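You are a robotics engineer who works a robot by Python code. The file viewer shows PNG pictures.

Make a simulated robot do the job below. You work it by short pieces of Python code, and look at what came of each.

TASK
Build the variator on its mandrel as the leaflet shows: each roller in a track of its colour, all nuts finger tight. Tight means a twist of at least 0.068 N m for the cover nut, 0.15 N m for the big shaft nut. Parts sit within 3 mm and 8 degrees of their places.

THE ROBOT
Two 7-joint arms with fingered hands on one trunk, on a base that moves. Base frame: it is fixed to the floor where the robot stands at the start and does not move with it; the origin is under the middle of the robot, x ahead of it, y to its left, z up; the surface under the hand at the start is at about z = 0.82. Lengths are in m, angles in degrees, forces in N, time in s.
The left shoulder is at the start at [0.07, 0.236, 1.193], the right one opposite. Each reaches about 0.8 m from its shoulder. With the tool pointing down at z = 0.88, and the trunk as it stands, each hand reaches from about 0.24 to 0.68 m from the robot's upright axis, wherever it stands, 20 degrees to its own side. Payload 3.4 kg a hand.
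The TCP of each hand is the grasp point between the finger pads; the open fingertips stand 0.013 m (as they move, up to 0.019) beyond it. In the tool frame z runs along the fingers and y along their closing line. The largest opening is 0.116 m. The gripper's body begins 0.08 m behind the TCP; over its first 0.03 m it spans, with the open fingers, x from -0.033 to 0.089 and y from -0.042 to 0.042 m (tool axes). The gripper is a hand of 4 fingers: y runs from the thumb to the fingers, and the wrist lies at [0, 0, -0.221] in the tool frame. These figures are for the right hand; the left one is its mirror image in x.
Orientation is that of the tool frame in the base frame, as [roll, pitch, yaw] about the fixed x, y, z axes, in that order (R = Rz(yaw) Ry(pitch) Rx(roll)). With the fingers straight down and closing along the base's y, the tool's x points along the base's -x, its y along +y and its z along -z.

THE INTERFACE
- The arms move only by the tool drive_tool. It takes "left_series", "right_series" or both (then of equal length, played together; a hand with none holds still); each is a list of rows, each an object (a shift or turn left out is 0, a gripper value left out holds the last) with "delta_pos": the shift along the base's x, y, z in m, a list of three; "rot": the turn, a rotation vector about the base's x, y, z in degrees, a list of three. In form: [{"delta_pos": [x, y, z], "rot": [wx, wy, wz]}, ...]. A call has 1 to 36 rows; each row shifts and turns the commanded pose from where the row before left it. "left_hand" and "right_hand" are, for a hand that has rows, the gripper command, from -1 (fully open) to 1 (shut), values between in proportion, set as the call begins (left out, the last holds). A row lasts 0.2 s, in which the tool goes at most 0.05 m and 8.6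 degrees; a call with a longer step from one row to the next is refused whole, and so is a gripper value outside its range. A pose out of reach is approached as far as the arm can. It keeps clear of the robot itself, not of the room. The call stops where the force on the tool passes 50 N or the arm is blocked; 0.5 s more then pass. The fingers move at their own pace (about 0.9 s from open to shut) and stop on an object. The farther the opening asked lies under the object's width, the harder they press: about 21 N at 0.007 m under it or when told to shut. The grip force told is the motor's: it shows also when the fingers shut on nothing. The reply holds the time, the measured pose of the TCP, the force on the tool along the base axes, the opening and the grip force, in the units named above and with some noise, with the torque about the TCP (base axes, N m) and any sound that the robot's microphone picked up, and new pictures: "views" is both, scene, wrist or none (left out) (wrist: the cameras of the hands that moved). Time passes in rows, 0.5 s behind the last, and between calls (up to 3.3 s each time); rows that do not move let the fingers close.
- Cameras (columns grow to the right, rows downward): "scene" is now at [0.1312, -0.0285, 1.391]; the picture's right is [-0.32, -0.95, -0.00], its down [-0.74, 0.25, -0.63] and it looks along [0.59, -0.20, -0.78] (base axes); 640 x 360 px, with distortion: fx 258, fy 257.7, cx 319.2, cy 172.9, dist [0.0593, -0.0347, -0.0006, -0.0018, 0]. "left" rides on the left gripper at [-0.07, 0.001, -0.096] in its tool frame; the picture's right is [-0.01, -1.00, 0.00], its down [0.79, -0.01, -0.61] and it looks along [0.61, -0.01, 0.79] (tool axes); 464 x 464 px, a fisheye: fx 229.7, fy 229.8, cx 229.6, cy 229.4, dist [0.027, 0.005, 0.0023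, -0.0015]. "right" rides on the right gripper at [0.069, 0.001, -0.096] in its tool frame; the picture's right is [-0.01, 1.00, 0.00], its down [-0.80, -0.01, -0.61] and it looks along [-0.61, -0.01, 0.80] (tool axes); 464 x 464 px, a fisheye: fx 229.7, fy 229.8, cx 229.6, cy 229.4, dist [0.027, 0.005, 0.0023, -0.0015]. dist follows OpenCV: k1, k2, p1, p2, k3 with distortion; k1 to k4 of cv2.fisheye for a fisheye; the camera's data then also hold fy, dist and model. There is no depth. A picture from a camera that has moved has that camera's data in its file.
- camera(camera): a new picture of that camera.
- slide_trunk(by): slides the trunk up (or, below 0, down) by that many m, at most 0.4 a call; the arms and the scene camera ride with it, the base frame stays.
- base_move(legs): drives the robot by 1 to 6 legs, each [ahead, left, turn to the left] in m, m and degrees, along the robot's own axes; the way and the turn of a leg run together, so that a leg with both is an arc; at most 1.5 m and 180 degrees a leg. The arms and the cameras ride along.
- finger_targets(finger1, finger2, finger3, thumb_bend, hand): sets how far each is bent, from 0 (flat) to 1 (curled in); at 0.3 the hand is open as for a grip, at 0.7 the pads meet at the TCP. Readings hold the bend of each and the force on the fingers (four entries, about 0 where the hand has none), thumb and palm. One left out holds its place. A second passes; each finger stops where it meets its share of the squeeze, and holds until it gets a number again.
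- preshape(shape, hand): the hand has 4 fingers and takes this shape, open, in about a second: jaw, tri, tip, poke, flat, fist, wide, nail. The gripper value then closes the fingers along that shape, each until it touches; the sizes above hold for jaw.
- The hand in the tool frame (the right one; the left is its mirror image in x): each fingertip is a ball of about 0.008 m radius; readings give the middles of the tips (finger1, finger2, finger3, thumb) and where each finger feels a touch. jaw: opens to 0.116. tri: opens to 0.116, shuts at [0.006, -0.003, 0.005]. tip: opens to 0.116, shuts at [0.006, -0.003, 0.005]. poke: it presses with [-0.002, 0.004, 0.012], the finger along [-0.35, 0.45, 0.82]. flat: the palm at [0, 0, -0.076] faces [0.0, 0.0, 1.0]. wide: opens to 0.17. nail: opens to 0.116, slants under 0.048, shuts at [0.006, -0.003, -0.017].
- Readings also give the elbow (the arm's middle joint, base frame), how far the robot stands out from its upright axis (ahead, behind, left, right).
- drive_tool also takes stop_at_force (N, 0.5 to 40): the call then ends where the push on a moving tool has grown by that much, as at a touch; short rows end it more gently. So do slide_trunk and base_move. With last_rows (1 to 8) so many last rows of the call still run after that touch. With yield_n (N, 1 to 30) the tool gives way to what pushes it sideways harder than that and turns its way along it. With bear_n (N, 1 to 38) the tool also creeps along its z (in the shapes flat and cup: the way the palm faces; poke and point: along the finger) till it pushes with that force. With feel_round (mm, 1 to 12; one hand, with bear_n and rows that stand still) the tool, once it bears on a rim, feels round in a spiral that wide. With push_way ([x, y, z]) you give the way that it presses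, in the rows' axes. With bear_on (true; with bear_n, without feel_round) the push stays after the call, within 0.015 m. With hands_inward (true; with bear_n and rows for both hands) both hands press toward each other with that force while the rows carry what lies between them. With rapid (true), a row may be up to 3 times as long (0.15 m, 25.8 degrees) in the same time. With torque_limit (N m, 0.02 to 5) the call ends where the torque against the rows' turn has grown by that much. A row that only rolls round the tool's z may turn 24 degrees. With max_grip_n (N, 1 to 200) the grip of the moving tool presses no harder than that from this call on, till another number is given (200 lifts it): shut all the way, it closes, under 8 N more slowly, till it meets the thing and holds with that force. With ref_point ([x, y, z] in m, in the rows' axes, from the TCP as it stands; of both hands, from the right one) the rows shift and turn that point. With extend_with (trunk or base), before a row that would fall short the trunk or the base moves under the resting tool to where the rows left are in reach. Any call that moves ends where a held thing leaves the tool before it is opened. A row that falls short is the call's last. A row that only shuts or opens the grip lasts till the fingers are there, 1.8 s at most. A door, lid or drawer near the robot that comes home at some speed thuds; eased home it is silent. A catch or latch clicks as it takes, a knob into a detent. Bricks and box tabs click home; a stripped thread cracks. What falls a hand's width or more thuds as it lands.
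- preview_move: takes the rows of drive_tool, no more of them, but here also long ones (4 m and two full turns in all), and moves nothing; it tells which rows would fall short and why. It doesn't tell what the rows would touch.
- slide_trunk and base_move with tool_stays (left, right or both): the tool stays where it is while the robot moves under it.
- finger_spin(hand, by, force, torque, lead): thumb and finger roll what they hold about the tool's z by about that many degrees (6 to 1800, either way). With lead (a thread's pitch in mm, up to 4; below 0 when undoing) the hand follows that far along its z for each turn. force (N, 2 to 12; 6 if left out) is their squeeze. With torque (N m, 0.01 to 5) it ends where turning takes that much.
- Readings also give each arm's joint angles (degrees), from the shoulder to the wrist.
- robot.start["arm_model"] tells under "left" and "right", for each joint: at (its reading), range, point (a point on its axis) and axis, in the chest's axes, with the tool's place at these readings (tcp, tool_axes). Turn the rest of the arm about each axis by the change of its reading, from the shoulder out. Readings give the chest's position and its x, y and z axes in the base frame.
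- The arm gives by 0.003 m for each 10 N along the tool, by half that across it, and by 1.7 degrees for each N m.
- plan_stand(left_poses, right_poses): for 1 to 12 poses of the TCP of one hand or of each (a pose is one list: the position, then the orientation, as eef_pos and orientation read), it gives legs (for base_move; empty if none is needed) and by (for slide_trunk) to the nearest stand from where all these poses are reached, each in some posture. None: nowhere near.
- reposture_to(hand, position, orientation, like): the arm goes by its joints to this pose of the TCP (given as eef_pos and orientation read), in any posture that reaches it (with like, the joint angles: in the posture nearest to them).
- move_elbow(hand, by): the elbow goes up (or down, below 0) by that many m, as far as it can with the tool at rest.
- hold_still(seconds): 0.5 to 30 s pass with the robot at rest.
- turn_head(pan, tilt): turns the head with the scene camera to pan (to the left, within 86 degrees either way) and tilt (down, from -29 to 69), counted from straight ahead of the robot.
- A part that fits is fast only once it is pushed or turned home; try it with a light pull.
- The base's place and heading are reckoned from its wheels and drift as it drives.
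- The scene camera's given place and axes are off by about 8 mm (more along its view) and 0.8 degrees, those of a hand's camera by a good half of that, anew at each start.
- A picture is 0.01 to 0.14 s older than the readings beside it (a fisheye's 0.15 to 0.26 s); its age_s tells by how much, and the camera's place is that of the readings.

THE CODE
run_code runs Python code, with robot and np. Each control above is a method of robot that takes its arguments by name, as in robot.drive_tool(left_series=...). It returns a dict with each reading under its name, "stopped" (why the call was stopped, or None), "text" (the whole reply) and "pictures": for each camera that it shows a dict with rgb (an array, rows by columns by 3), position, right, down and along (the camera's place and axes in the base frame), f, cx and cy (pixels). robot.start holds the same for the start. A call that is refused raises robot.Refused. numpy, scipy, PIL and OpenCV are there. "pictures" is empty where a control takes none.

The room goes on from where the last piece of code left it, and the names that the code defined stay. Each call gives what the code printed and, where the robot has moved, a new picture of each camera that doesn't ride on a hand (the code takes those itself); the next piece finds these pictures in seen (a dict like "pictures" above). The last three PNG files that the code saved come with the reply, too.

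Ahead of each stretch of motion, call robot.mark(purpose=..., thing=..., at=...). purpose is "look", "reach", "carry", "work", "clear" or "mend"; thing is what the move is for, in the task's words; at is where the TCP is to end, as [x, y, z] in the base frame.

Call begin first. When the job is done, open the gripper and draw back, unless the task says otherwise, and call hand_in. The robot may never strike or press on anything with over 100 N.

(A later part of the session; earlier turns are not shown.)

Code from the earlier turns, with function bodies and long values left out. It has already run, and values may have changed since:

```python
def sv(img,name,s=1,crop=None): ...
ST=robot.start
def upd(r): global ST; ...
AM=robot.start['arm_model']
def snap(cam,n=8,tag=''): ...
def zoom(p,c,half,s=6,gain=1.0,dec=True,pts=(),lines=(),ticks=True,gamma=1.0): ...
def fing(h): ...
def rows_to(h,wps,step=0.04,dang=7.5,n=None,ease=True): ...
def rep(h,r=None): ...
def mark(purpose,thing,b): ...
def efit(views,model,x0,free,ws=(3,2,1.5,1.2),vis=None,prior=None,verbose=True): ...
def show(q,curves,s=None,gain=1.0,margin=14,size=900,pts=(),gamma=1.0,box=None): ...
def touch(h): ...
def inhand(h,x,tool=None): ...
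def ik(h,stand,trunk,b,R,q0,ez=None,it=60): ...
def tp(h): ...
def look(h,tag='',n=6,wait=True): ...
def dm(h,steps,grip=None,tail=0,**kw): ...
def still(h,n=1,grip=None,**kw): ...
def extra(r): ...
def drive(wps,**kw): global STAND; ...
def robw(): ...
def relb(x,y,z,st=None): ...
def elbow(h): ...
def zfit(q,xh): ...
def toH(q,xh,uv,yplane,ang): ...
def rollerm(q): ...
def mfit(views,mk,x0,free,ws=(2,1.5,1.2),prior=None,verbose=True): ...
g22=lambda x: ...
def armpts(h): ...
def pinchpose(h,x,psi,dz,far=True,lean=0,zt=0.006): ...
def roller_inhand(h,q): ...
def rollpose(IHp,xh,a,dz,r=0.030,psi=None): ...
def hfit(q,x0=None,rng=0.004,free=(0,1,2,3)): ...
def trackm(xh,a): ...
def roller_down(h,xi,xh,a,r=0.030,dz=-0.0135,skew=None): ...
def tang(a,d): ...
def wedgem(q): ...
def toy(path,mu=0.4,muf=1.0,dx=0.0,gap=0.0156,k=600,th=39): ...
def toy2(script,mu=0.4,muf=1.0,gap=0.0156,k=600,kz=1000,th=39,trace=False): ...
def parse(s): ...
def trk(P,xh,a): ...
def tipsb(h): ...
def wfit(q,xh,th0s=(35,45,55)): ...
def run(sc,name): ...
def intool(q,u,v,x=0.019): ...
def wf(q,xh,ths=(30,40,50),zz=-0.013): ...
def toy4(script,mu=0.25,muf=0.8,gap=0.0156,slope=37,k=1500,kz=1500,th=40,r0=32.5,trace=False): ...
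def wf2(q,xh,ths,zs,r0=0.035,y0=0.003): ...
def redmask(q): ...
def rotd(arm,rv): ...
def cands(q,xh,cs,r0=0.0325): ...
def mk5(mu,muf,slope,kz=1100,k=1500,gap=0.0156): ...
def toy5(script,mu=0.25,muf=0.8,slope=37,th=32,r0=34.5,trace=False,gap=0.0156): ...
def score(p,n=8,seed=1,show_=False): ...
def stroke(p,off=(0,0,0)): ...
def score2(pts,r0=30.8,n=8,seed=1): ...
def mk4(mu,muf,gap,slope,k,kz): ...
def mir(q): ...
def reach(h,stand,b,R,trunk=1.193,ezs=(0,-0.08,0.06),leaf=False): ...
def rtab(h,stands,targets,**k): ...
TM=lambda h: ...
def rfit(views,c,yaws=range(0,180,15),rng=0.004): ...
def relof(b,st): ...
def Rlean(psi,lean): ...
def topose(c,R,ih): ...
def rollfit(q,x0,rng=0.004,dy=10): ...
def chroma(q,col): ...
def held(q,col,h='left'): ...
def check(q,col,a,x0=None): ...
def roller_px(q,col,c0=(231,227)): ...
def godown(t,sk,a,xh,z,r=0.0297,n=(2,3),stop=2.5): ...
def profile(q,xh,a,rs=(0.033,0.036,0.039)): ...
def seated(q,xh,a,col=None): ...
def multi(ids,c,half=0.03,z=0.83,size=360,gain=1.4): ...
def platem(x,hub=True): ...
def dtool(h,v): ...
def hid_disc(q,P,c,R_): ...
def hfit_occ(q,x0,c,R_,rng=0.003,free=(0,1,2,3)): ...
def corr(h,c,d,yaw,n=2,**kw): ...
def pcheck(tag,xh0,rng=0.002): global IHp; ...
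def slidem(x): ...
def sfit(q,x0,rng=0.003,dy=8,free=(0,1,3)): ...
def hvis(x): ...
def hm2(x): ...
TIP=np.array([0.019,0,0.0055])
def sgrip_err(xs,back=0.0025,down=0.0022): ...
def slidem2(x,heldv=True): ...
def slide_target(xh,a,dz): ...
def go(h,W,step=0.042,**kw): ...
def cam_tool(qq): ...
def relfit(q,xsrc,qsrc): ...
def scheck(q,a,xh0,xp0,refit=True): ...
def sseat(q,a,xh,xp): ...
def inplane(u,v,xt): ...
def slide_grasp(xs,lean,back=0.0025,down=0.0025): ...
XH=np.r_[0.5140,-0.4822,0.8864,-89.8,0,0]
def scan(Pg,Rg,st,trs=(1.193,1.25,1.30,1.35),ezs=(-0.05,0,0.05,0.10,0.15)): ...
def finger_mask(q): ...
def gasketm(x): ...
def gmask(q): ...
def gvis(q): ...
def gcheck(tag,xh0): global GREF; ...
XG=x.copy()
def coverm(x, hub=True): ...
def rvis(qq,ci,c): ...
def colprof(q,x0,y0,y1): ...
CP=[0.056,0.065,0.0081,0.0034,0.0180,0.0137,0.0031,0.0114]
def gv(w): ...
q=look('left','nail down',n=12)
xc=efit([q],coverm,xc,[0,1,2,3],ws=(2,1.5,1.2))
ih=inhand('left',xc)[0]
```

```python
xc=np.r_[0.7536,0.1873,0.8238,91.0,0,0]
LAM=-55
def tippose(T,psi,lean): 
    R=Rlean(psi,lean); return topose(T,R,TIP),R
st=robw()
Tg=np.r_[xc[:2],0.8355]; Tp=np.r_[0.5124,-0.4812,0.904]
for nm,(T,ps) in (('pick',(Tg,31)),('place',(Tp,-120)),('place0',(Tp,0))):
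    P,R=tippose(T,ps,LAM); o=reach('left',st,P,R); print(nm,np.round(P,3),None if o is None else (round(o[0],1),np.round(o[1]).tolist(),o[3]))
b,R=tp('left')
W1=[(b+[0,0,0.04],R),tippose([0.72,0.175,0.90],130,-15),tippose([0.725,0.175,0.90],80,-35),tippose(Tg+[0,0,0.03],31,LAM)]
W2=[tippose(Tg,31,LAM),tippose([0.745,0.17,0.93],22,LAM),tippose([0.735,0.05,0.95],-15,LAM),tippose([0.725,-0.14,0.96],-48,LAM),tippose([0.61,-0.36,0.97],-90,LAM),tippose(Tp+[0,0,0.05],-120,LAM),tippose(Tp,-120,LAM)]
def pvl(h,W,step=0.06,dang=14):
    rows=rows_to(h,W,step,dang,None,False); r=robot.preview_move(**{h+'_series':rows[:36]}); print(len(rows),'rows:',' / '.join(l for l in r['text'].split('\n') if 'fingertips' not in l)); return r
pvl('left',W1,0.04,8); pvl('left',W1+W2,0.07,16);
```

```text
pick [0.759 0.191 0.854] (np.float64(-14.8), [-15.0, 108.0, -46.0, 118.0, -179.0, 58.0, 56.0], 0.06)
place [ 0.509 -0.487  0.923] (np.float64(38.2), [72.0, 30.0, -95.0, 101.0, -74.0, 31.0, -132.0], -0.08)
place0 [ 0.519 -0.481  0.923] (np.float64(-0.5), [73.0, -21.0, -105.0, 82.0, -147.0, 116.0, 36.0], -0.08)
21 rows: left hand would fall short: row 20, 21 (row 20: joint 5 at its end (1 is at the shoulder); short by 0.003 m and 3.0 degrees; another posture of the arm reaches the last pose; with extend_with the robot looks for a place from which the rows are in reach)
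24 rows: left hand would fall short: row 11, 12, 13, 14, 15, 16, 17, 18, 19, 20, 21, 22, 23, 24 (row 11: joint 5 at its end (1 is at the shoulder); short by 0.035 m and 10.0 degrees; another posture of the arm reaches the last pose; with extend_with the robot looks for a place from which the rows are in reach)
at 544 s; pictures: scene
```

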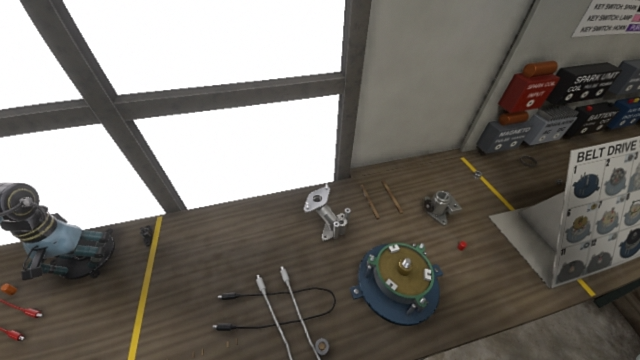

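```python
import inspect
rep('left'); fing('left'); print(robw())
print(AM['left']['range']); print(ST['chest position'], ST['left_elbow'] if 'left_elbow' in ST else None)
print([k for k in ST.keys()])
s=snap('scene',4); l=snap('left',4)
sv(s['rgb'],'a.png'); sv(l['rgb'],'b.png')
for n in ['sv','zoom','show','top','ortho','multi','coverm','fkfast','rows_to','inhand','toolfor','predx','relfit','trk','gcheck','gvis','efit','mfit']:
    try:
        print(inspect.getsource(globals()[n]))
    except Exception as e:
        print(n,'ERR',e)
print(CP)
```

```text
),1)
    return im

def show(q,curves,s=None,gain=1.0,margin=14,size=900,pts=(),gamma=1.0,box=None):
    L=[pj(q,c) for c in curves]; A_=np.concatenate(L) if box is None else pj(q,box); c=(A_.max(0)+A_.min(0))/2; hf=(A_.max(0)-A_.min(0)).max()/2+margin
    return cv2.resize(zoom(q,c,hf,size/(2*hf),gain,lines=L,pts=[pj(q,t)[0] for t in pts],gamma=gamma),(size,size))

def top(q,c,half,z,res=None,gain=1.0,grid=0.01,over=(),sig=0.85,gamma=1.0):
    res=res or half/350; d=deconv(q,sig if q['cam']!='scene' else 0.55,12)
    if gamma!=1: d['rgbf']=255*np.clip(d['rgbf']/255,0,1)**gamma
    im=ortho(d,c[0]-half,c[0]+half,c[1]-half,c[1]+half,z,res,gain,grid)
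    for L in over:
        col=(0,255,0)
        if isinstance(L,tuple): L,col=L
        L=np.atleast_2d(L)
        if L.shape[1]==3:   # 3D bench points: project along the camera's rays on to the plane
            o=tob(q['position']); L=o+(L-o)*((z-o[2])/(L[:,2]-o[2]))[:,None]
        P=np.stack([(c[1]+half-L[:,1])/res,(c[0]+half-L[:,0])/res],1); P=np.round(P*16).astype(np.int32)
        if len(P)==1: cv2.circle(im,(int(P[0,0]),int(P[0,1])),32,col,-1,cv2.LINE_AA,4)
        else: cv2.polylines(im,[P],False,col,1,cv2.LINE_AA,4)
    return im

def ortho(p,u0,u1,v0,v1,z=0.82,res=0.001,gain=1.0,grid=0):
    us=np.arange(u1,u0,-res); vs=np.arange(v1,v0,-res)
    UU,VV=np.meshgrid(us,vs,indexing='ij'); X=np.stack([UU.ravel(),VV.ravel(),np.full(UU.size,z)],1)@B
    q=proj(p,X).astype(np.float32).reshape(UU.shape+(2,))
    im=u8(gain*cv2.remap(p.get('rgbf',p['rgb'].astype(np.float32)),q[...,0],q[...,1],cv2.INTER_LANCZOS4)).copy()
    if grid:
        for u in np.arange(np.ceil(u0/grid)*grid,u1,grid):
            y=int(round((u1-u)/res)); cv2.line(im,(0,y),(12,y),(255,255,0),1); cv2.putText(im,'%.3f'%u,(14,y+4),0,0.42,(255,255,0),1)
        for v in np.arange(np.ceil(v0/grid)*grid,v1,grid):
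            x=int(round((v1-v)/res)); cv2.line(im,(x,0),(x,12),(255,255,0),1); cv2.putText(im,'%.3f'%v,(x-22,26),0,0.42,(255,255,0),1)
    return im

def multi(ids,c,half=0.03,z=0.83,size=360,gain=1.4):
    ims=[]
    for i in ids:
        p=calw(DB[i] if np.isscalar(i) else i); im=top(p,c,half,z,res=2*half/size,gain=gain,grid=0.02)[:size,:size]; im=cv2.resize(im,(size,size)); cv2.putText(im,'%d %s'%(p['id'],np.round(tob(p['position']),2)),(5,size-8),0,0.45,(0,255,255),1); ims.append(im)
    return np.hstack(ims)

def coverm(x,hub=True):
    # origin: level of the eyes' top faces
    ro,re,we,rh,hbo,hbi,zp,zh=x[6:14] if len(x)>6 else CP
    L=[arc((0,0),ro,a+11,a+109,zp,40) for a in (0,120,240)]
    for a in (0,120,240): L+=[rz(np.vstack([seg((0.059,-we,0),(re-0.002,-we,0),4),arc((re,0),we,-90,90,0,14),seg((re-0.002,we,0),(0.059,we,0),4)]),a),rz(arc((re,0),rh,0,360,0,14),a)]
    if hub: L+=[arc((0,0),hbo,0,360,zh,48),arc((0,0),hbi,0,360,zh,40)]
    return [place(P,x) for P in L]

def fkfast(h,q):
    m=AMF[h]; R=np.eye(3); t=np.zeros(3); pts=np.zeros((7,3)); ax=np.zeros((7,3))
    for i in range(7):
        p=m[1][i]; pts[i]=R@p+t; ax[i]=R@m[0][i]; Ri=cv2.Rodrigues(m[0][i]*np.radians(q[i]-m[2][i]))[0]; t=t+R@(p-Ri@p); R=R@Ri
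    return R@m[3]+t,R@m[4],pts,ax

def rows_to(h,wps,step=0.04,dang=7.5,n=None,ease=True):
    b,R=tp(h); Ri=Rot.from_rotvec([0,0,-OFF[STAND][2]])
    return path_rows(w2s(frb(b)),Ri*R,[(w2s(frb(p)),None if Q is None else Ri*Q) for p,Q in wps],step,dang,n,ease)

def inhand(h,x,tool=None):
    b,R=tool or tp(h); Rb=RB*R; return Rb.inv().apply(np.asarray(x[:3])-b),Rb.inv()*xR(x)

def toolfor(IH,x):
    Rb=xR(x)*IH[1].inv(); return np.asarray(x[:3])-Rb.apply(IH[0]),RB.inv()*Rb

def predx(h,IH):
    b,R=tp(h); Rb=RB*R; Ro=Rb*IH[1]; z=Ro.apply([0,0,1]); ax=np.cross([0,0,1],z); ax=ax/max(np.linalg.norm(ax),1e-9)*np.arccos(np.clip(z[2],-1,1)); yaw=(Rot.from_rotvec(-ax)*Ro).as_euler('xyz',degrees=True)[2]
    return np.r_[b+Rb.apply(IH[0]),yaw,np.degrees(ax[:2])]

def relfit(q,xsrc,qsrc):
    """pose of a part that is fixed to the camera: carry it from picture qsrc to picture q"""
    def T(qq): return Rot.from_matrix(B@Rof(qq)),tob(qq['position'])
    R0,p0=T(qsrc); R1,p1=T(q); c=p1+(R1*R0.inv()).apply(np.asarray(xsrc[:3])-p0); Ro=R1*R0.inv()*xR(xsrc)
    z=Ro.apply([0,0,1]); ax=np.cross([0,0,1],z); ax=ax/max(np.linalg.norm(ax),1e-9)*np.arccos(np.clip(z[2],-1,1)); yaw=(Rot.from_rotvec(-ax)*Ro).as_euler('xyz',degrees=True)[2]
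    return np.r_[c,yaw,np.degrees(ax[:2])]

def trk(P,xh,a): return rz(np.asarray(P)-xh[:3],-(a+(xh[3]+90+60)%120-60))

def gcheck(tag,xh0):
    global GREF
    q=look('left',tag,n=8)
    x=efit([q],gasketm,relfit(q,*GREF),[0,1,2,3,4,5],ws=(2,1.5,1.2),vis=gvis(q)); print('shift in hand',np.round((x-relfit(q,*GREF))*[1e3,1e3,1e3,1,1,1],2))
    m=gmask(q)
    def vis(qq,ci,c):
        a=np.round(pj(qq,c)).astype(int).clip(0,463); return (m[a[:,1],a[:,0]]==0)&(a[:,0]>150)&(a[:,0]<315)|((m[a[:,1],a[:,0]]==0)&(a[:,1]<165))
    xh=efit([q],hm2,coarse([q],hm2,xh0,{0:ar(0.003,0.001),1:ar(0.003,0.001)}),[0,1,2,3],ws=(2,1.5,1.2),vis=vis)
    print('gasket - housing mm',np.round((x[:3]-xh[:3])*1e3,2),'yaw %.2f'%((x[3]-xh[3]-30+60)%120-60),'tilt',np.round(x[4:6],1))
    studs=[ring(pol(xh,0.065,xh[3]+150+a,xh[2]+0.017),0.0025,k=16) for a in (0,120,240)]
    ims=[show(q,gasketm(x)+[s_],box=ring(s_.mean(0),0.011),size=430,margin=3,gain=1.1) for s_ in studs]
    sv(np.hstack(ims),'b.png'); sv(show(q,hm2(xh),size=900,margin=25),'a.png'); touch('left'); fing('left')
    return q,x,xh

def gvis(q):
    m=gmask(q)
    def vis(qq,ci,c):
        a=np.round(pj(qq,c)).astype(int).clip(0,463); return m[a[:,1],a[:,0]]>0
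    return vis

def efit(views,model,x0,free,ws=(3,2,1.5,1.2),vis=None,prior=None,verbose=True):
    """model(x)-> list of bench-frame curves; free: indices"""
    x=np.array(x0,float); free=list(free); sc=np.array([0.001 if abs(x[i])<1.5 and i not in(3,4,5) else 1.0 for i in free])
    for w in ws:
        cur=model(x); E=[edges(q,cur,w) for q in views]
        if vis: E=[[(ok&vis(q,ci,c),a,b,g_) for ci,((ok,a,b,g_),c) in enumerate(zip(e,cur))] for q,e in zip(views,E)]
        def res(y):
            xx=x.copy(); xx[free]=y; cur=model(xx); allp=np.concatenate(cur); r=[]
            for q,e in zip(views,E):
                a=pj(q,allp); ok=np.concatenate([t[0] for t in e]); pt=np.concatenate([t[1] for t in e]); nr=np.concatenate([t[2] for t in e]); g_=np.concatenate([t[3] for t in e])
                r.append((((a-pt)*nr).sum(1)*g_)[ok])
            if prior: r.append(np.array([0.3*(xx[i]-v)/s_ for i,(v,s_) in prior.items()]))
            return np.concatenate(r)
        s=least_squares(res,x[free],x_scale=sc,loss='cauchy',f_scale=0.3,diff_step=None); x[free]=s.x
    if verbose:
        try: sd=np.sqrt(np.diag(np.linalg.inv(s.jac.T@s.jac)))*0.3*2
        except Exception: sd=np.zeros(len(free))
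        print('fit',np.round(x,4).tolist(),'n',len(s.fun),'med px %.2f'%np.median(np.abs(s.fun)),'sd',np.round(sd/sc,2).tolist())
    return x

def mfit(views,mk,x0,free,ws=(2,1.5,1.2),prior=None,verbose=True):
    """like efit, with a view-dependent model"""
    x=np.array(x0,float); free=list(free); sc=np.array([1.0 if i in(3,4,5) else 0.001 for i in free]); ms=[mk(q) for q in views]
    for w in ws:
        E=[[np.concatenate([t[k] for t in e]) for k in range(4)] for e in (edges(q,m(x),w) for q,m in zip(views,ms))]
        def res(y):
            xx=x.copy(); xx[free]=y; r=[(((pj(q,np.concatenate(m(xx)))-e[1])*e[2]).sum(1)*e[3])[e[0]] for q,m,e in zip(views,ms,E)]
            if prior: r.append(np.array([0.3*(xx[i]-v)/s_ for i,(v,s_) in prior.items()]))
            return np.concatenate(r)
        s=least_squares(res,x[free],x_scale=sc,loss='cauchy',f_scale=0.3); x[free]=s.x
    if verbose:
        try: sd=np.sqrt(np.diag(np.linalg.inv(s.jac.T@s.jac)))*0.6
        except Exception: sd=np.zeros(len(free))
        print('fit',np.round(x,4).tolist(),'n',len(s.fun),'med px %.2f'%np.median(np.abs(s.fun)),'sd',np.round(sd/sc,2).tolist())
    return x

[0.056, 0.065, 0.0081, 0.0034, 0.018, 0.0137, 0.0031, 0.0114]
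at 544 s; pictures: a.png, b.png
```

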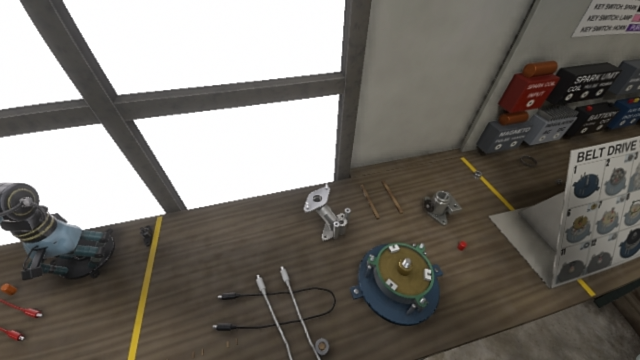

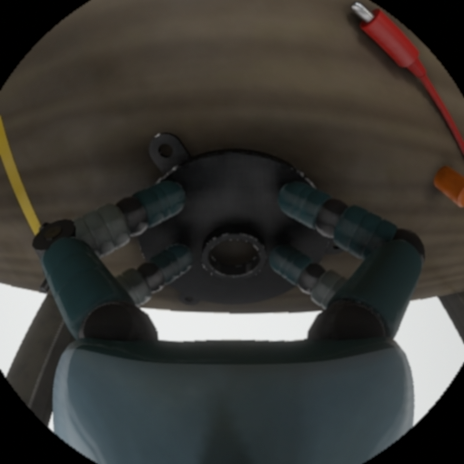

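```python
rep('left'); fing('left'); print(robw())
print(AM['left']['range']); print(ST['chest position'])
print([k for k in ST.keys()])
print(ST['text'][:2500])
print(xc, XH, XG)
```

```text
left t=544.4 at [0.7331 0.1863 0.8239] yaw -178.8 tilt [ 0.2 -0.1] F [ 0.4 -0.2  6.9] M [0.01 0.   0.  ] w 0.0476 g 0.1 j [  76   98 -106   88  -87   61  105]
left nail w 0.0476 bend [0.58, 0.58, 0.58, 0.48] tips [[-0.0192, 0.0276, -0.0142], [0.0189, 0.0279, -0.0144], [0.0195, -0.0278, -0.0151], [-0.0188, -0.0274, -0.014]] ff [1.6, 1.6, 1.2, 0.0, 2.0, 0.0]
(np.float64(0.19569655913113276), np.float64(-0.2170996594323344), np.float64(-25.129896005939134))
[[-66.0, 170.0], [-23.0, 147.0], [-147.0, 147.0], [2.0, 144.0], [-164.0, 164.0], [-115.0, 115.0], [-172.0, 172.0]]
[0.1329, -0.2572, 1.1955]
['stopped', 'text', 't', 'left_eef_pos', 'left_orientation', 'left_contact_force', 'left_mean force', 'left_moment', 'left_width', 'left_gripper_force', 'left_shape', 'left_bend', 'left_finger forces', 'left_fingertips', 'left_touch', 'left_joint angles', 'left_elbow', 'right_eef_pos', 'right_orientation', 'right_contact_force', 'right_mean force', 'right_moment', 'right_width', 'right_gripper_force', 'right_shape', 'right_bend', 'right_finger forces', 'right_fingertips', 'right_joint angles', 'right_elbow', 'trunk travel left (down, up)', 'robot x, y, heading', 'stands out', 'chest position', 'chest axes', 'head pan, tilt', 'stops so far', 'pictures']
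t: 544.4
left_eef_pos: [0.7453, 0.0163, 0.8238]
left_orientation: [179.9, -0.2, -11.8]
left_contact_force: [0.3, -0.3, 6.9]
left_mean force: [0.71, -0.61, 6.66]
left_moment: [0.01, 0.0, 0.0]
left_width: 0.0476
left_gripper_force: 0.1
left_shape: nail
left_bend: [0.58, 0.58, 0.58, 0.48]
left_finger forces: [1.6, 1.6, 1.2, 0.0, 2.0, 0.0]
left_fingertips: [[-0.0192, 0.0276, -0.0142], [0.0189, 0.0279, -0.0144], [0.0195, -0.0278, -0.0151], [-0.0188, -0.0274, -0.014]]
left_touch: [[-0.0198, 0.0279, -0.0037], [0.0186, 0.0292, -0.0037], [0.0187, -0.0278, -0.0045], [-0.0199, -0.028, -0.0043]]
left_joint angles: [76.5, 97.8, -105.7, 87.9, -86.8, 60.7, 105.3]
left_elbow: [0.4911, 0.1122, 1.1934]
right_eef_pos: [0.128, -0.704, 1.0605]
right_orientation: [-179.7, 0.2, -172.1]
right_contact_force: [-0.8, -0.7, 0.3]
right_mean force: [0.0, -0.17, 0.03]
right_moment: [0.01, -0.01, 0.01]
right_width: 0.0099
right_gripper_force: 0.0
right_shape: fingers
right_bend: [0.85, 0.0, 0.12, 0.56]
right_finger forces: [0.0, 0.1, 0.1, 0.0, 0.1, 0.0]
right_fingertips: [[0.019, -0.013, -0.0147], [-0.0191, 0.0915, -0.0105], [-0.0187, -0.0825, -0.0039], [0.0183, -0.0283, 0.0043]]
right_joint angles: [-43.5, 72.8, 69.6, 141.0, -78.7, 115.0, 82.9]
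right_elbow: [-0.1461, -0.6808, 1.148]
trunk travel left (down, up): [-0.702, 0.238]
robot x, y, heading: [0.1304, -0.2565, -38.1]
stands out: [0.375, 0.263, 0.67, 0.574]
chest position: [0.1329, -0.2572, 1.1955]
chest axes: [[0.7888, -0.6146, -0.0006], [0.6146, 0.7888, 0.0004], [0.0002, -0.0007, 1.0]]
head pan, tilt: [10.1, 45.0]
stops so far: 1
[ 0.7536  0.1873  0.8238 91.      0.      0.    ] [  0.514   -0.4822   0.8864 -89.8      0.       0.    ] [ 0.5135 -0.4824  0.8887 60.2974  0.0999  0.0918]
at 544 s; pictures: none, as the robot has not moved
```

```python
def avg(h,n=30):
    rs=[robot.camera(camera='scene') for _ in range(n)]
    if h+'_touch' not in rs[0]: print('keys',list(rs[0].keys())[:12])
    return rs
r=robot.camera(camera='left'); print([k for k in r.keys()]); print(r['text'][:600])
q=look('left','cover nails',n=10,wait=False)
x=efit([q],coverm,xc,[0,1,3],ws=(2,1.5,1.2))
print('hub in tool',np.round(inhand('left',x)[0],4))
sv(show(q,coverm(x),size=900,margin=10,gain=1.0,gamma=0.55),'a.png')
sv(zoom(q,(232,245),(75,50),6,gamma=0.5),'b.png')
```

```text
['stopped', 'text', 'taken', 'pictures']
taken
fit [0.7539, 0.1879, 0.8238, 90.8235, 0.0, 0.0] n 255 med px 0.28 sd [0.1, 0.11, 0.12]
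hub in tool [ 0.0209 -0.0012  0.0002]
at 544 s; pictures: a.png, b.png
```

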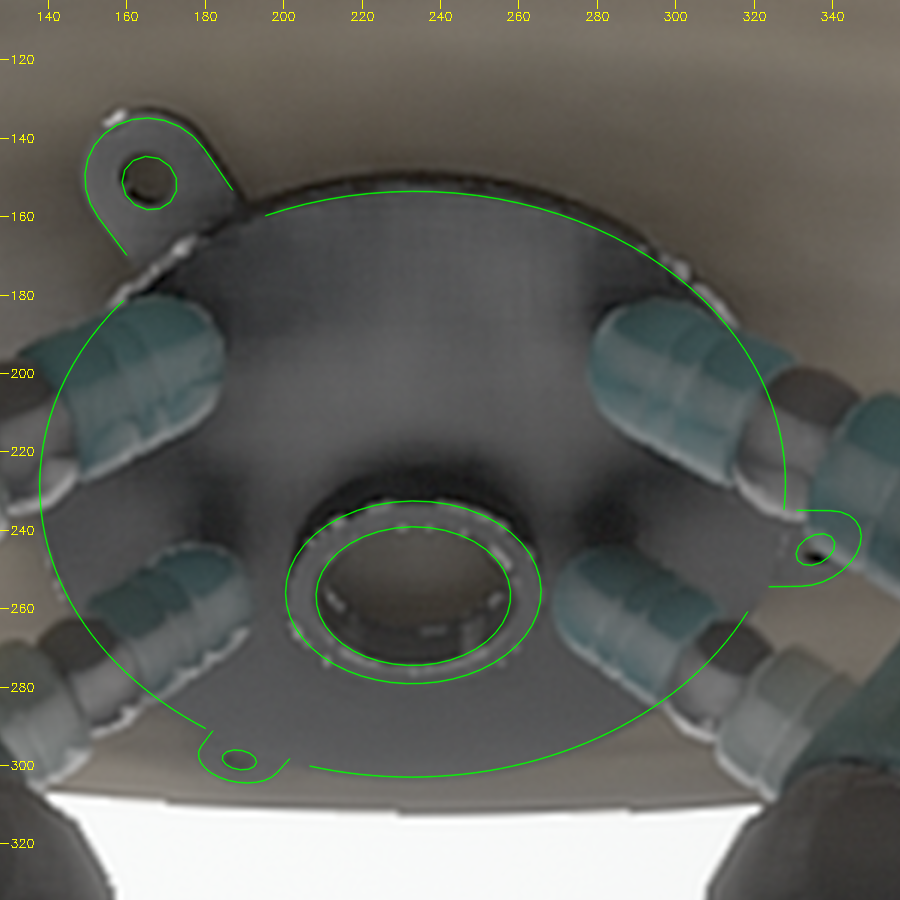

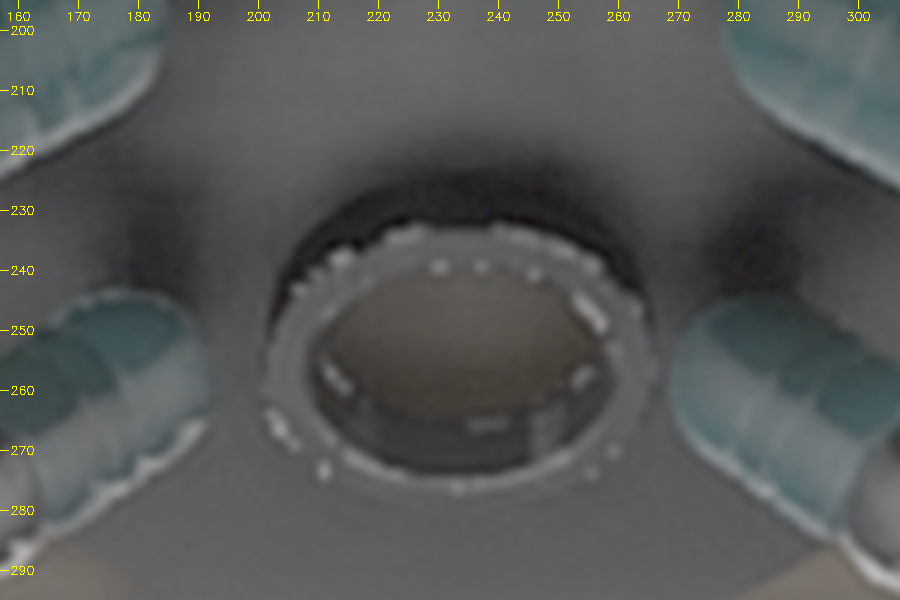

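```python
xc[:4]=x[:4]
mark('mend','cover',[0.7345,0.1875,0.8414])
d=dtool('left',[0.0014,-0.0012,0]); d[2]=0.0245
dm('left',[(d,0,2)])
r=upd(robot.finger_targets(hand='left',finger1=0.28,thumb_bend=0.28,finger2=0.55,finger3=0.55)); fing('left'); rep('left')
print(np.round(tipsb('left'),4))
```

```text
left t=545.4 at [0.7345 0.1875 0.8484] yaw -178.8 tilt [ 0.2 -0.1] F [-0.4 -1.   0.4] M [-0.02 -0.01 -0.04] w 0.0476 g 0.0 j [  77  100 -102   90  -88   65  105]
  >> stops so far: 1
left fingers w 0.0525 bend [0.6, 0.67, 0.67, 0.47] tips [[-0.0187, 0.0243, -0.0044], [0.0188, 0.0163, -0.0051], [0.0189, -0.0166, -0.0048], [-0.0186, -0.0435, 0.0042]] ff [0.1, 0.0, 0.0, 0.0, 0.0, 0.0]
left t=546.8 at [0.7345 0.1875 0.8484] yaw -178.8 tilt [ 0.2 -0.1] F [-0.6  0.3  0.7] M [0.01 0.01 0.  ] w 0.0525 g 0.0 j [  77  100 -102   90  -88   65  105]
[[0.7163 0.1628 0.8527]
 [0.7536 0.1716 0.8536]
 [0.753  0.2045 0.8532]
 [0.715  0.2306 0.8441]]
at 547 s; pictures: scene
```

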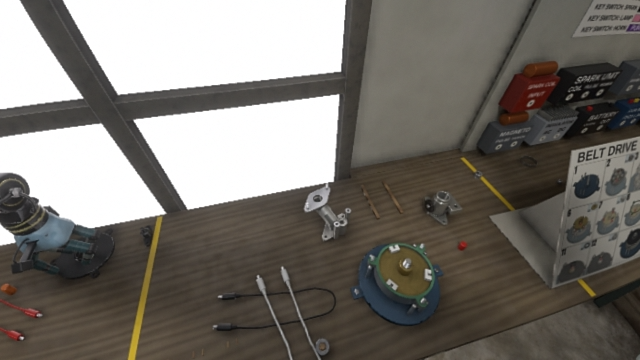

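```python
r=upd(robot.hold_still(seconds=0.5)); fing('left'); rep('left'); print(np.round(tipsb('left'),4))
q=look('left','cover fingers',n=6)
sv(zoom(q,(232,235),(150,110),3,gamma=0.6),'a.png')
```

```text
left fingers w 0.0722 bend [0.56, 0.62, 0.63, 0.34] tips [[-0.0197, 0.0296, -0.0004], [0.0181, 0.0215, 0.0001], [0.0189, -0.0194, 0.0003], [-0.0189, -0.0569, 0.006]] ff [0.1, 0.0, 0.1, 0.0, 0.0, 0.1]
left t=547.3 at [0.7345 0.1875 0.8484] yaw -178.8 tilt [ 0.2 -0.1] F [0.1 0.8 0. ] M [-0.01  0.02 -0.03] w 0.0722 g 0.0 j [  77  100 -102   90  -88   65  105]
[[0.7154 0.1575 0.8487]
 [0.753  0.1664 0.8484]
 [0.753  0.2073 0.8481]
 [0.7145 0.244  0.8423]]
at 548 s; pictures: scene, a.png
```

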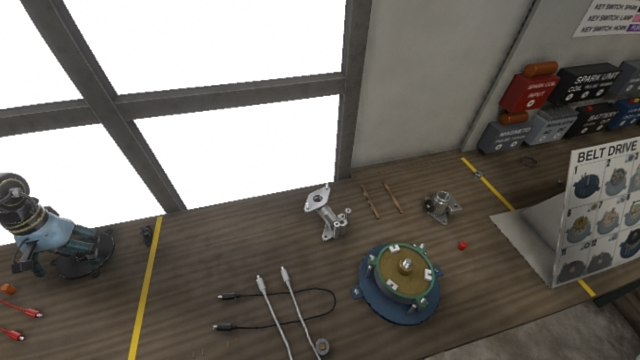

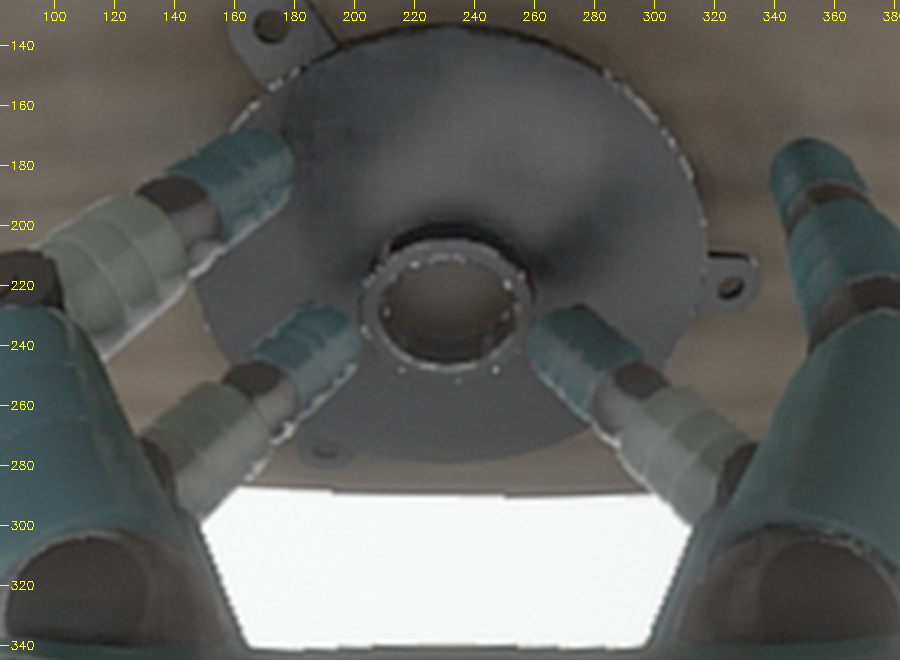

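```python
r=upd(robot.hold_still(seconds=1.0)); fing('left'); rep('left'); print(np.round(tipsb('left'),4))
```

```text
left fingers w 0.1007 bend [0.42, 0.55, 0.55, 0.29] tips [[-0.0191, 0.0483, 0.0061], [0.0191, 0.0298, 0.005], [0.0188, -0.03, 0.0053], [-0.0197, -0.0671, 0.0041]] ff [0.0, 0.0, 0.0, 0.0, 0.1, 0.0]
left t=548.8 at [0.7362 0.1866 0.8446] yaw -178.8 tilt [ 0.2 -0. ] F [-0.6 -0.5  0.6] M [-0.02  0.    0.02] w 0.1007 g 0.1 j [  77  100 -102   90  -88   65  105]
[[0.7181 0.1379 0.8385]
 [0.7559 0.1572 0.8397]
 [0.7544 0.217  0.8393]
 [0.7151 0.2533 0.8404]]
at 549 s; pictures: scene
```

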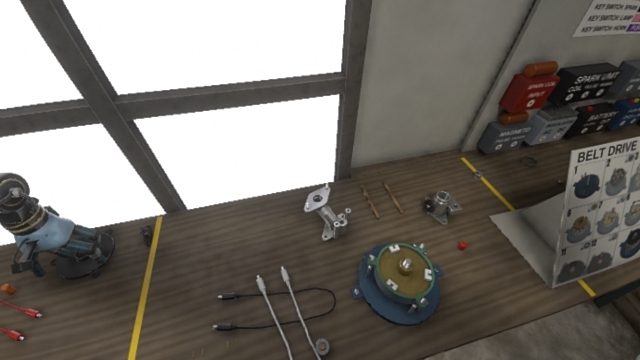

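```python
q=look('left','cover fingers2',n=8,wait=False)
x=efit([q],coverm,xc,[0,1,3],ws=(2,1.5,1.2))
ih=inhand('left',x)[0]; print('hub in tool',np.round(ih,4))
d=dtool('left',[ih[0]-0.0192,ih[1],0]); d[2]=-0.0015
print(d)
r=dm('left',[(d,0,1),([0,0,-0.0045],0,6)],stop_at_force=2.0,max_grip_n=200); fing('left'); touch('left'); print(np.round(tipsb('left'),4))
```

```text
fit [0.7536, 0.1872, 0.8238, 91.1531, 0.0, 0.0] n 274 med px 0.25 sd [0.09, 0.1, 0.12]
hub in tool [ 0.0173 -0.0002  0.0209]
[-0.0019  0.0002 -0.0015]
left t=550.7 at [0.7333 0.1872 0.8414] yaw -178.8 tilt [ 0.2 -0. ] F [ 0.3 -0.2 -0.4] M [-0.01  0.01  0.01] w 0.1207 g 0.0 j [  77  100 -103   90  -88   64  105] STOP: stopped in row 7 (left hand): the force on the tool changed by as much as was asked; the commanded pose now lies on the row's line, as far along as the tool got
  >> stops so far: 1
left fingers w 0.1207 bend [0.28, 0.55, 0.56, 0.29] tips [[-0.0196, 0.0675, 0.0044], [0.0191, 0.0298, 0.005], [0.0194, -0.0288, 0.0041], [-0.0197, -0.0671, 0.0041]] ff [0.0, 0.0, 0.1, 0.0, 0.0, 0.0]
touch None meanF None
[[0.7151 0.1193 0.8369]
 [0.753  0.1578 0.8365]
 [0.7522 0.2164 0.8373]
 [0.7123 0.2539 0.8372]]
at 551 s; pictures: scene
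```

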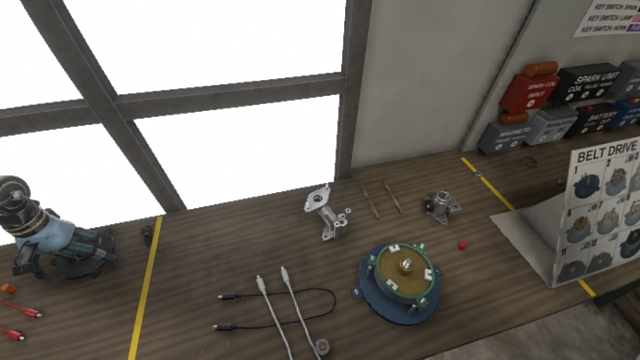

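```python
r=still('left',5,bear_n=3.0); fing('left'); touch('left'); print(np.round(tipsb('left'),4))
print(np.array(ST['left_fingertips']))
```

```text
left t=552.4 at [0.7339 0.1871 0.8411] yaw -178.8 tilt [ 0.4 -0.2] F [0.3 1.5 4.2] M [-0.09 -0.05  0.01] w 0.1207 g 2.8 j [  77  100 -103   90  -87   64  105]
  >> stops so far: 1
left fingers w 0.1207 bend [0.28, 0.55, 0.55, 0.29] tips [[-0.0196, 0.0675, 0.0044], [0.0191, 0.0298, 0.005], [0.0185, -0.0296, 0.0057], [-0.0197, -0.0671, 0.0041]] ff [0.1, 3.6, 0.7, 0.0, 0.0, 0.1]
touch [None, [0.0178, 0.032, 0.0144], [0.0153, -0.0334, 0.0137], None] meanF [0.23 0.16 2.84]
[[0.7157 0.1192 0.8368]
 [0.7536 0.1577 0.8363]
 [0.7518 0.2171 0.8354]
 [0.7128 0.2538 0.8366]]
[[-0.0196  0.0675  0.0044]
 [ 0.0191  0.0298  0.005 ]
 [ 0.0185 -0.0296  0.0057]
 [-0.0197 -0.0671  0.0041]]
at 552 s; pictures: scene
```

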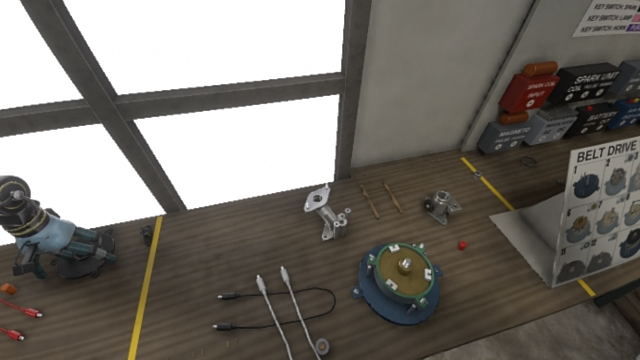

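```python
r=upd(robot.finger_targets(hand='left',finger2=0.74,finger3=0.74)); fing('left'); touch('left'); rep('left')
def angs(h='left'):
    T=np.array(ST[h+'_fingertips']); out=[]
    for t,c in zip(T,ST.get(h+'_touch') or [None]*4):
        if c is not None:
            d=np.array(c)-t; out.append((np.round(d*1e3,1).tolist(),round(float(np.degrees(np.arctan2(d[2],np.hypot(d[0],d[1])))),1)))
    print('contact offsets',out)
angs()
r=upd(robot.hold_still(seconds=0.5)); fing('left'); touch('left'); rep('left'); angs()
```

```text
left fingers w 0.1207 bend [0.28, 0.57, 0.59, 0.29] tips [[-0.0196, 0.0675, 0.0044], [0.0193, 0.0256, 0.006], [0.0191, -0.0241, 0.0061], [-0.0197, -0.0671, 0.0041]] ff [0.0, 4.3, 3.3, 0.0, 0.0, 0.1]
touch [None, [0.0165, 0.0295, 0.0146], [0.0189, -0.0221, 0.0101], None] meanF [-0.07  0.15  5.2 ]
left t=553.5 at [0.7339 0.1871 0.8411] yaw -178.8 tilt [ 0.4 -0.2] F [-0.2  1.1  5.7] M [-0.09 -0.12 -0.01] w 0.1207 g 3.5 j [  77  100 -103   90  -87   64  105]
contact offsets [([-2.8, 3.9, 8.6], 60.8), ([-0.2, 2.0, 4.0], 63.3)]
left fingers w 0.1207 bend [0.28, 0.57, 0.59, 0.29] tips [[-0.0196, 0.0675, 0.0044], [0.0193, 0.0256, 0.006], [0.0191, -0.0241, 0.0061], [-0.0197, -0.0671, 0.0041]] ff [0.1, 4.3, 3.2, 0.1, 0.1, 0.1]
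touch [None, [0.0174, 0.029, 0.0159], [0.0195, -0.0207, 0.0093], None] meanF [-0.04  0.71  6.11]
left t=554.0 at [0.7339 0.1871 0.8411] yaw -178.8 tilt [ 0.4 -0.2] F [-0.6  1.6  6.3] M [-0.05 -0.11  0.04] w 0.1207 g 3.6 j [  77  100 -103   90  -87   64  105]
contact offsets [([-1.9, 3.4, 9.9], 68.5), ([0.4, 3.4, 3.2], 43.1)]
at 554 s; pictures: scene
```

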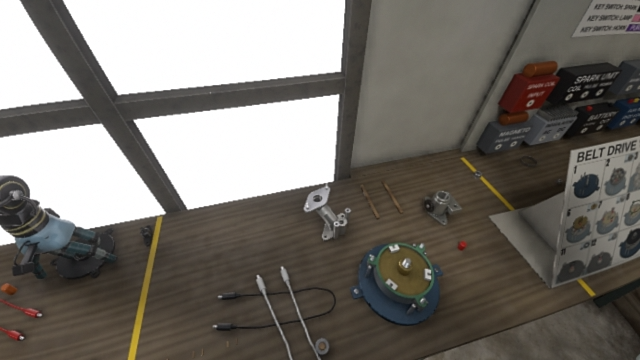

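```python
r=still('left',6,bear_n=1.0); fing('left'); touch('left'); angs()
```

```text
left t=555.5 at [0.7338 0.1874 0.8425] yaw -178.8 tilt [ 0.3 -0.1] F [0.2 0.6 2.2] M [-0.05 -0.05  0.03] w 0.1207 g 2.3 j [  77  100 -103   90  -87   64  105]
  >> stops so far: 1
left fingers w 0.1207 bend [0.28, 0.57, 0.59, 0.29] tips [[-0.0196, 0.0675, 0.0044], [0.0193, 0.0256, 0.006], [0.0191, -0.0241, 0.0061], [-0.0197, -0.0671, 0.0041]] ff [0.0, 2.4, 1.5, 0.1, 0.0, 0.0]
touch [None, [0.0173, 0.0264, 0.0138], [0.0198, -0.017, 0.0072], None] meanF [0.17 0.65 2.87]
contact offsets [([-2.0, 0.8, 7.8], 74.6), ([0.7, 7.1, 1.1], 8.8)]
at 555 s; pictures: scene
```

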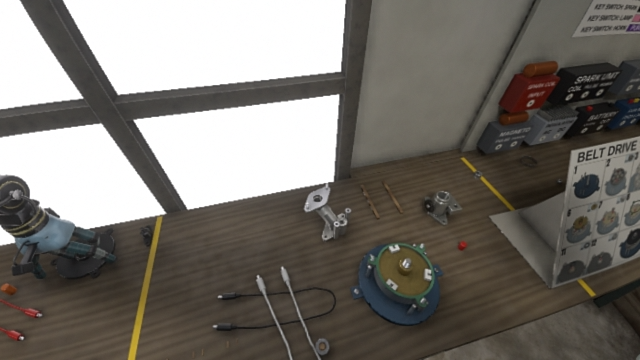

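```python
r=upd(robot.finger_targets(hand='left',finger2=0.80,finger3=0.80)); fing('left'); touch('left'); rep('left'); angs()
```

```text
left fingers w 0.1207 bend [0.28, 0.58, 0.6, 0.29] tips [[-0.0196, 0.0675, 0.0044], [0.0189, 0.0253, 0.008], [0.0181, -0.0221, 0.0058], [-0.0197, -0.0671, 0.0041]] ff [0.1, 5.7, 3.8, 0.0, 0.0, 0.0]
touch [None, [0.0186, 0.0228, 0.0115], [0.0206, -0.0172, 0.0077], None] meanF [0.16 0.96 3.17]
left t=556.3 at [0.7338 0.1874 0.8425] yaw -178.8 tilt [ 0.3 -0.1] F [-1.4  0.9  3. ] M [-0.05 -0.06  0.01] w 0.1207 g 5.0 j [  77  100 -102   90  -87   64  105]
contact offsets [([-0.3, -2.5, 3.5], 54.3), ([2.5, 4.9, 1.9], 19.1)]
at 556 s; pictures: scene
```

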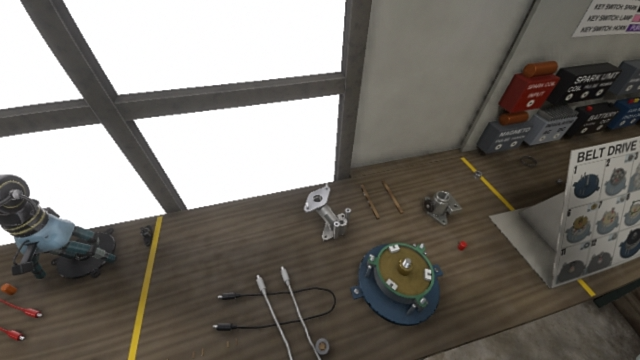

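```python
mark('carry','cover',[0.7338,0.1874,0.8495])
r=dm('left',[([0,0,0.003],0,3),([0,0,0.004],0,2)],tail=2); fing('left'); touch('left'); angs()
q=look('left','cover lifted',n=8,wait=False)
x0=xc.copy(); x0[2]+=0.006
x=efit([q],coverm,x0,[0,1,2,3,4,5],ws=(3,2,1.5,1.2))
print('cover in tool',np.round(inhand('left',x)[0],4))
sv(show(q,coverm(x),size=900,margin=10,gain=1.0,gamma=0.55),'a.png')
```

```text
left t=558.1 at [0.7342 0.187  0.85  ] yaw -178.8 tilt [0.2 0. ] F [-0.4 -0.   0.7] M [0.   0.   0.01] w 0.1207 g 0.0 j [  77  101 -102   91  -88   66  105] STOP: stopped in row 7 (left hand): the held thing left the tool; the commanded pose is now the measured one
  >> stops so far: 1
left fingers w 0.1207 bend [0.28, 0.62, 0.65, 0.29] tips [[-0.0196, 0.0675, 0.0044], [0.0187, 0.0184, 0.0059], [0.0192, -0.016, 0.005], [-0.0197, -0.0671, 0.0041]] ff [0.1, 0.1, 0.3, 0.1, 0.1, 0.1]
touch [None, None, [0.0232, -0.017, 0.0143], None] meanF [-0.38  0.17  0.59]
contact offsets [([4.0, -1.0, 9.3], 66.1)]
fit [0.7566, 0.1867, 0.8254, 91.2612, -0.1936, -0.7366] n 246 med px 0.29 sd [0.19, 0.12, 0.31, 0.18, 0.37, 0.33]
cover in tool [0.0222 0.0008 0.0247]
at 558 s; pictures: scene, a.png
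```

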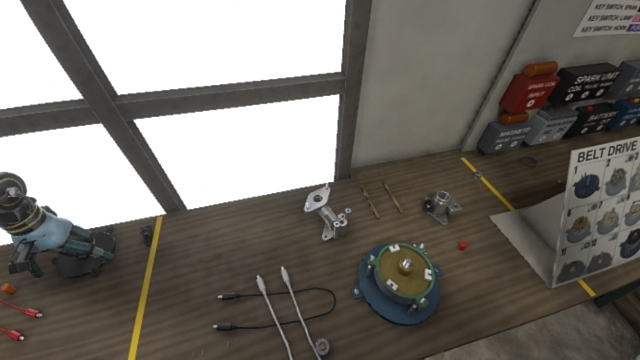

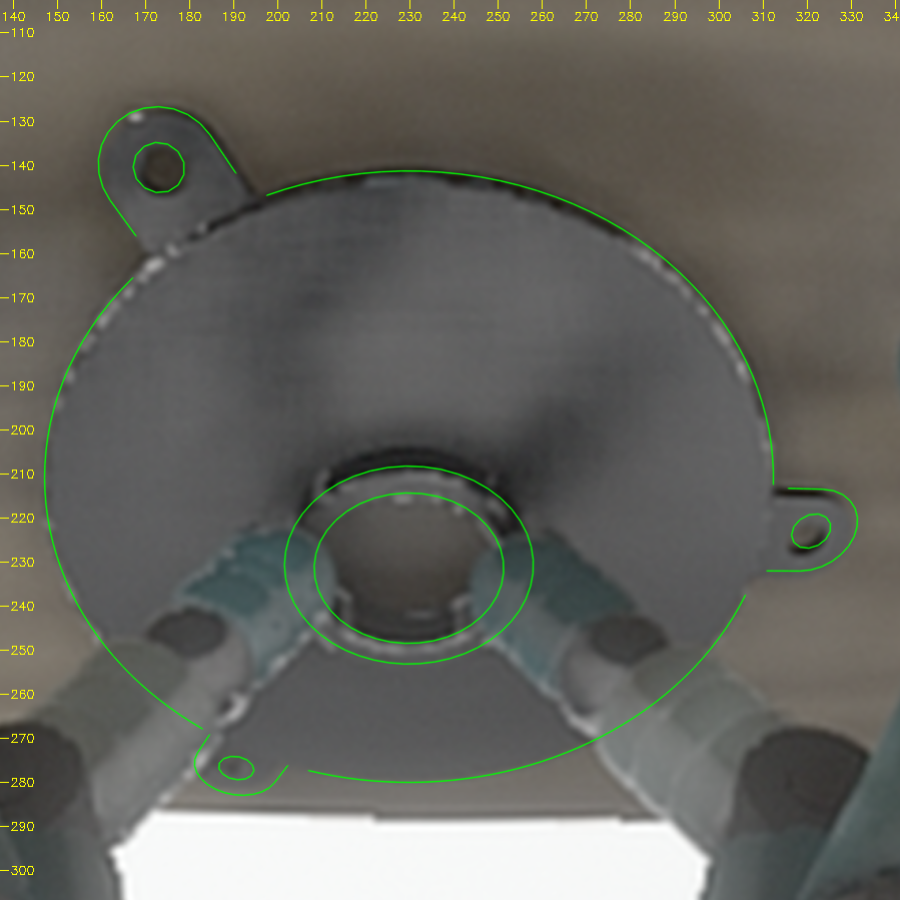

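```python
x=efit([q],coverm,np.r_[x[:2],0.8238,x[3],0,0],[0,1,3],ws=(2,1.5,1.2)); xc[:4]=x[:4]
st=robw(); rng_=np.array(AM['left']['range'])
def sols(P,R,st,tr=1.1955,ezs=(-0.2,-0.14,-0.08,-0.02,0.04)):
    out=[]
    for ez in ezs:
        for q0 in ([80,60,-95,90,-90,60,0],[80,20,-40,90,-90,60,0],[60,100,-100,100,-90,60,0]):
            qq,e,m,pts=ik('left',st,tr,P,R,q0,ez,50)
            if e>0.002: continue
            for fl in (0,1):
                q2=qq.copy()
                if fl: q2[4]+=180; q2[5]*=-1; q2[6]+=180
                q2[[4,6]]=(q2[[4,6]]+180)%360-180
                m=np.minimum(q2-rng_[:,0],rng_[:,1]-q2).min(); out.append((ez,fl,m,q2,pts))
            break
    return out
LAM=-68
for name,T,ps in (('pick',[xc[0],xc[1],0.8353],range(-40,121,20)),('place',[0.5124,-0.4812,0.9034],range(-140,-19,20))):
    for psi in ps:
        P,R=tippose(T,psi,LAM); o=[s for s in sols(P,R,st,ezs=(-0.16,-0.08,0.0)) if s[2]>5]
        print(name,psi,'wrist',np.round(o[0][4][2],3) if o else None)
        for s in o: print('     ez',s[0],'m %.0f'%s[2],np.round(s[3]).astype(int).tolist(),'elbow',np.round(s[4][1],2))
```

```text
fit [0.7575, 0.1866, 0.8238, 91.1618, 0.0, 0.0] n 244 med px 0.43 sd [0.11, 0.16, 0.15]
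pick -40 wrist [0.602 0.317 0.938]
     ez -0.16 m 8 [139, 139, -136, 73, 131, -57, -5] elbow [0.34 0.19 1.04]
     ez 0.0 m 32 [46, 97, -115, 73, -127, -60, -58] elbow [0.46 0.22 1.19]
     ez 0.0 m 32 [46, 97, -115, 73, 53, 60, 122] elbow [0.46 0.22 1.19]
pick -20 wrist [0.566 0.256 0.938]
     ez 0.0 m 14 [74, 109, -133, 93, -109, -38, -77] elbow [0.4  0.24 1.2 ]
     ez 0.0 m 14 [74, 109, -133, 93, 71, 38, 103] elbow [0.4  0.24 1.2 ]
pick 0 wrist [0.554 0.187 0.938]
     ez 0.0 m 13 [75, 110, -134, 107, 117, 41, 66] elbow [0.4  0.24 1.2 ]
     ez 0.0 m 13 [75, 110, -134, 107, -63, -41, -114] elbow [0.4  0.24 1.2 ]
pick 20 wrist [0.566 0.117 0.938]
     ez 0.0 m 14 [60, 100, -120, 114, 150, 62, 52] elbow [0.45 0.23 1.2 ]
     ez 0.0 m 27 [60, 100, -120, 114, -30, -62, -128] elbow [0.45 0.23 1.2 ]
pick 40 wrist [0.602 0.056 0.938]
     ez -0.08 m 12 [81, 91, -135, 113, -6, -81, -132] elbow [0.49 0.21 1.17]
     ez 0.0 m 31 [58, 91, -113, 113, -6, -81, -131] elbow [0.49 0.21 1.17]
pick 60 wrist [0.656 0.011 0.938]
     ez -0.16 m 10 [-21, 55, -5, 105, -17, -94, -162] elbow [0.42 0.18 1.04]
     ez -0.08 m 18 [3, 77, -44, 105, 4, -97, -140] elbow [0.49 0.2  1.12]
pick 80 wrist [ 0.722 -0.014  0.938]
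     ez -0.08 m 9 [46, 70, -84, 91, -155, 106, 49] elbow [0.54 0.16 1.12]
     ez -0.08 m 9 [46, 70, -84, 91, 25, -106, -131] elbow [0.54 0.16 1.12]
pick 100 wrist [ 0.793 -0.014  0.938]
     ez -0.08 m 6 [62, 60, -99, 70, -135, 109, 54] elbow [0.58 0.11 1.12]
     ez -0.08 m 6 [62, 60, -99, 70, 45, -109, -126] elbow [0.58 0.11 1.12]
pick 120 wrist [0.859 0.011 0.938]
     ez -0.08 m 11 [73, 42, -129, 37, -99, 104, 53] elbow [0.61 0.04 1.11]
     ez -0.08 m 11 [73, 42, -129, 37, 81, -104, -127] elbow [0.61 0.04 1.11]
place -140 wrist [ 0.668 -0.351  1.006]
     ez -0.16 m 43 [51, 20, -69, 78, 120, -64, 9] elbow [ 0.58 -0.06  1.04]
     ez -0.08 m 9 [74, 22, -102, 78, 155, -51, -8] elbow [ 0.62 -0.07  1.12]
     ez 0.0 m 14 [94, 11, -133, 78, 20, 50, 145] elbow [ 0.62 -0.12  1.2 ]
place -120 wrist [ 0.614 -0.305  1.006]
     ez -0.16 m 20 [48, 31, -74, 98, -70, 37, -152] elbow [ 0.58 -0.    1.04]
     ez -0.16 m 46 [48, 31, -74, 98, 110, -37, 28] elbow [ 0.58 -0.    1.04]
     ez -0.08 m 14 [73, 32, -104, 98, 150, -22, 2] elbow [ 0.62 -0.02  1.12]
     ez 0.0 m 17 [94, 22, -130, 98, -142, -23, -49] elbow [ 0.63 -0.07  1.2 ]
     ez 0.0 m 17 [94, 22, -130, 98, 38, 23, 131] elbow [ 0.63 -0.07  1.2 ]
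place -100 wrist [ 0.548 -0.281  1.006]
     ez -0.16 m 31 [46, 36, -80, 113, -127, 20, -92] elbow [0.58 0.02 1.04]
     ez -0.16 m 31 [46, 36, -80, 113, 53, -20, 88] elbow [0.58 0.02 1.04]
     ez -0.08 m 9 [73, 35, -108, 113, -4, -10, 163] elbow [ 0.62 -0.01  1.12]
     ez 0.0 m 16 [94, 24, -131, 113, 125, 21, 50] elbow [ 0.63 -0.06  1.2 ]
     ez 0.0 m 16 [94, 24, -131, 113, -55, -21, -130] elbow [ 0.63 -0.06  1.2 ]
place -80 wrist [ 0.477 -0.281  1.006]
     ez -0.16 m 19 [49, 33, -91, 121, -7, -38, 153] elbow [0.58 0.   1.04]
     ez 0.0 m 6 [94, 16, -132, 121, 158, 49, 30] elbow [ 0.63 -0.09  1.2 ]
     ez 0.0 m 15 [94, 16, -132, 121, -22, -49, -150] elbow [ 0.63 -0.09  1.2 ]
place -60 wrist [ 0.411 -0.305  1.006]
     ez -0.08 m 6 [76, 14, -118, 120, -11, -74, -166] elbow [ 0.61 -0.1   1.12]
     ez 0.0 m 16 [94, 2, -131, 120, -2, -76, -145] elbow [ 0.6  -0.16  1.2 ]
place -40 wrist [ 0.357 -0.35   1.006]
     ez -0.08 m 16 [76, -2, -118, 112, 2, -97, -156] elbow [ 0.58 -0.17  1.12]
     ez 0.0 m 9 [94, -14, -128, 112, 19, -94, -137] elbow [ 0.56 -0.22  1.2 ]
place -20 wrist None
at 558 s; pictures: none, as the robot has not moved
```

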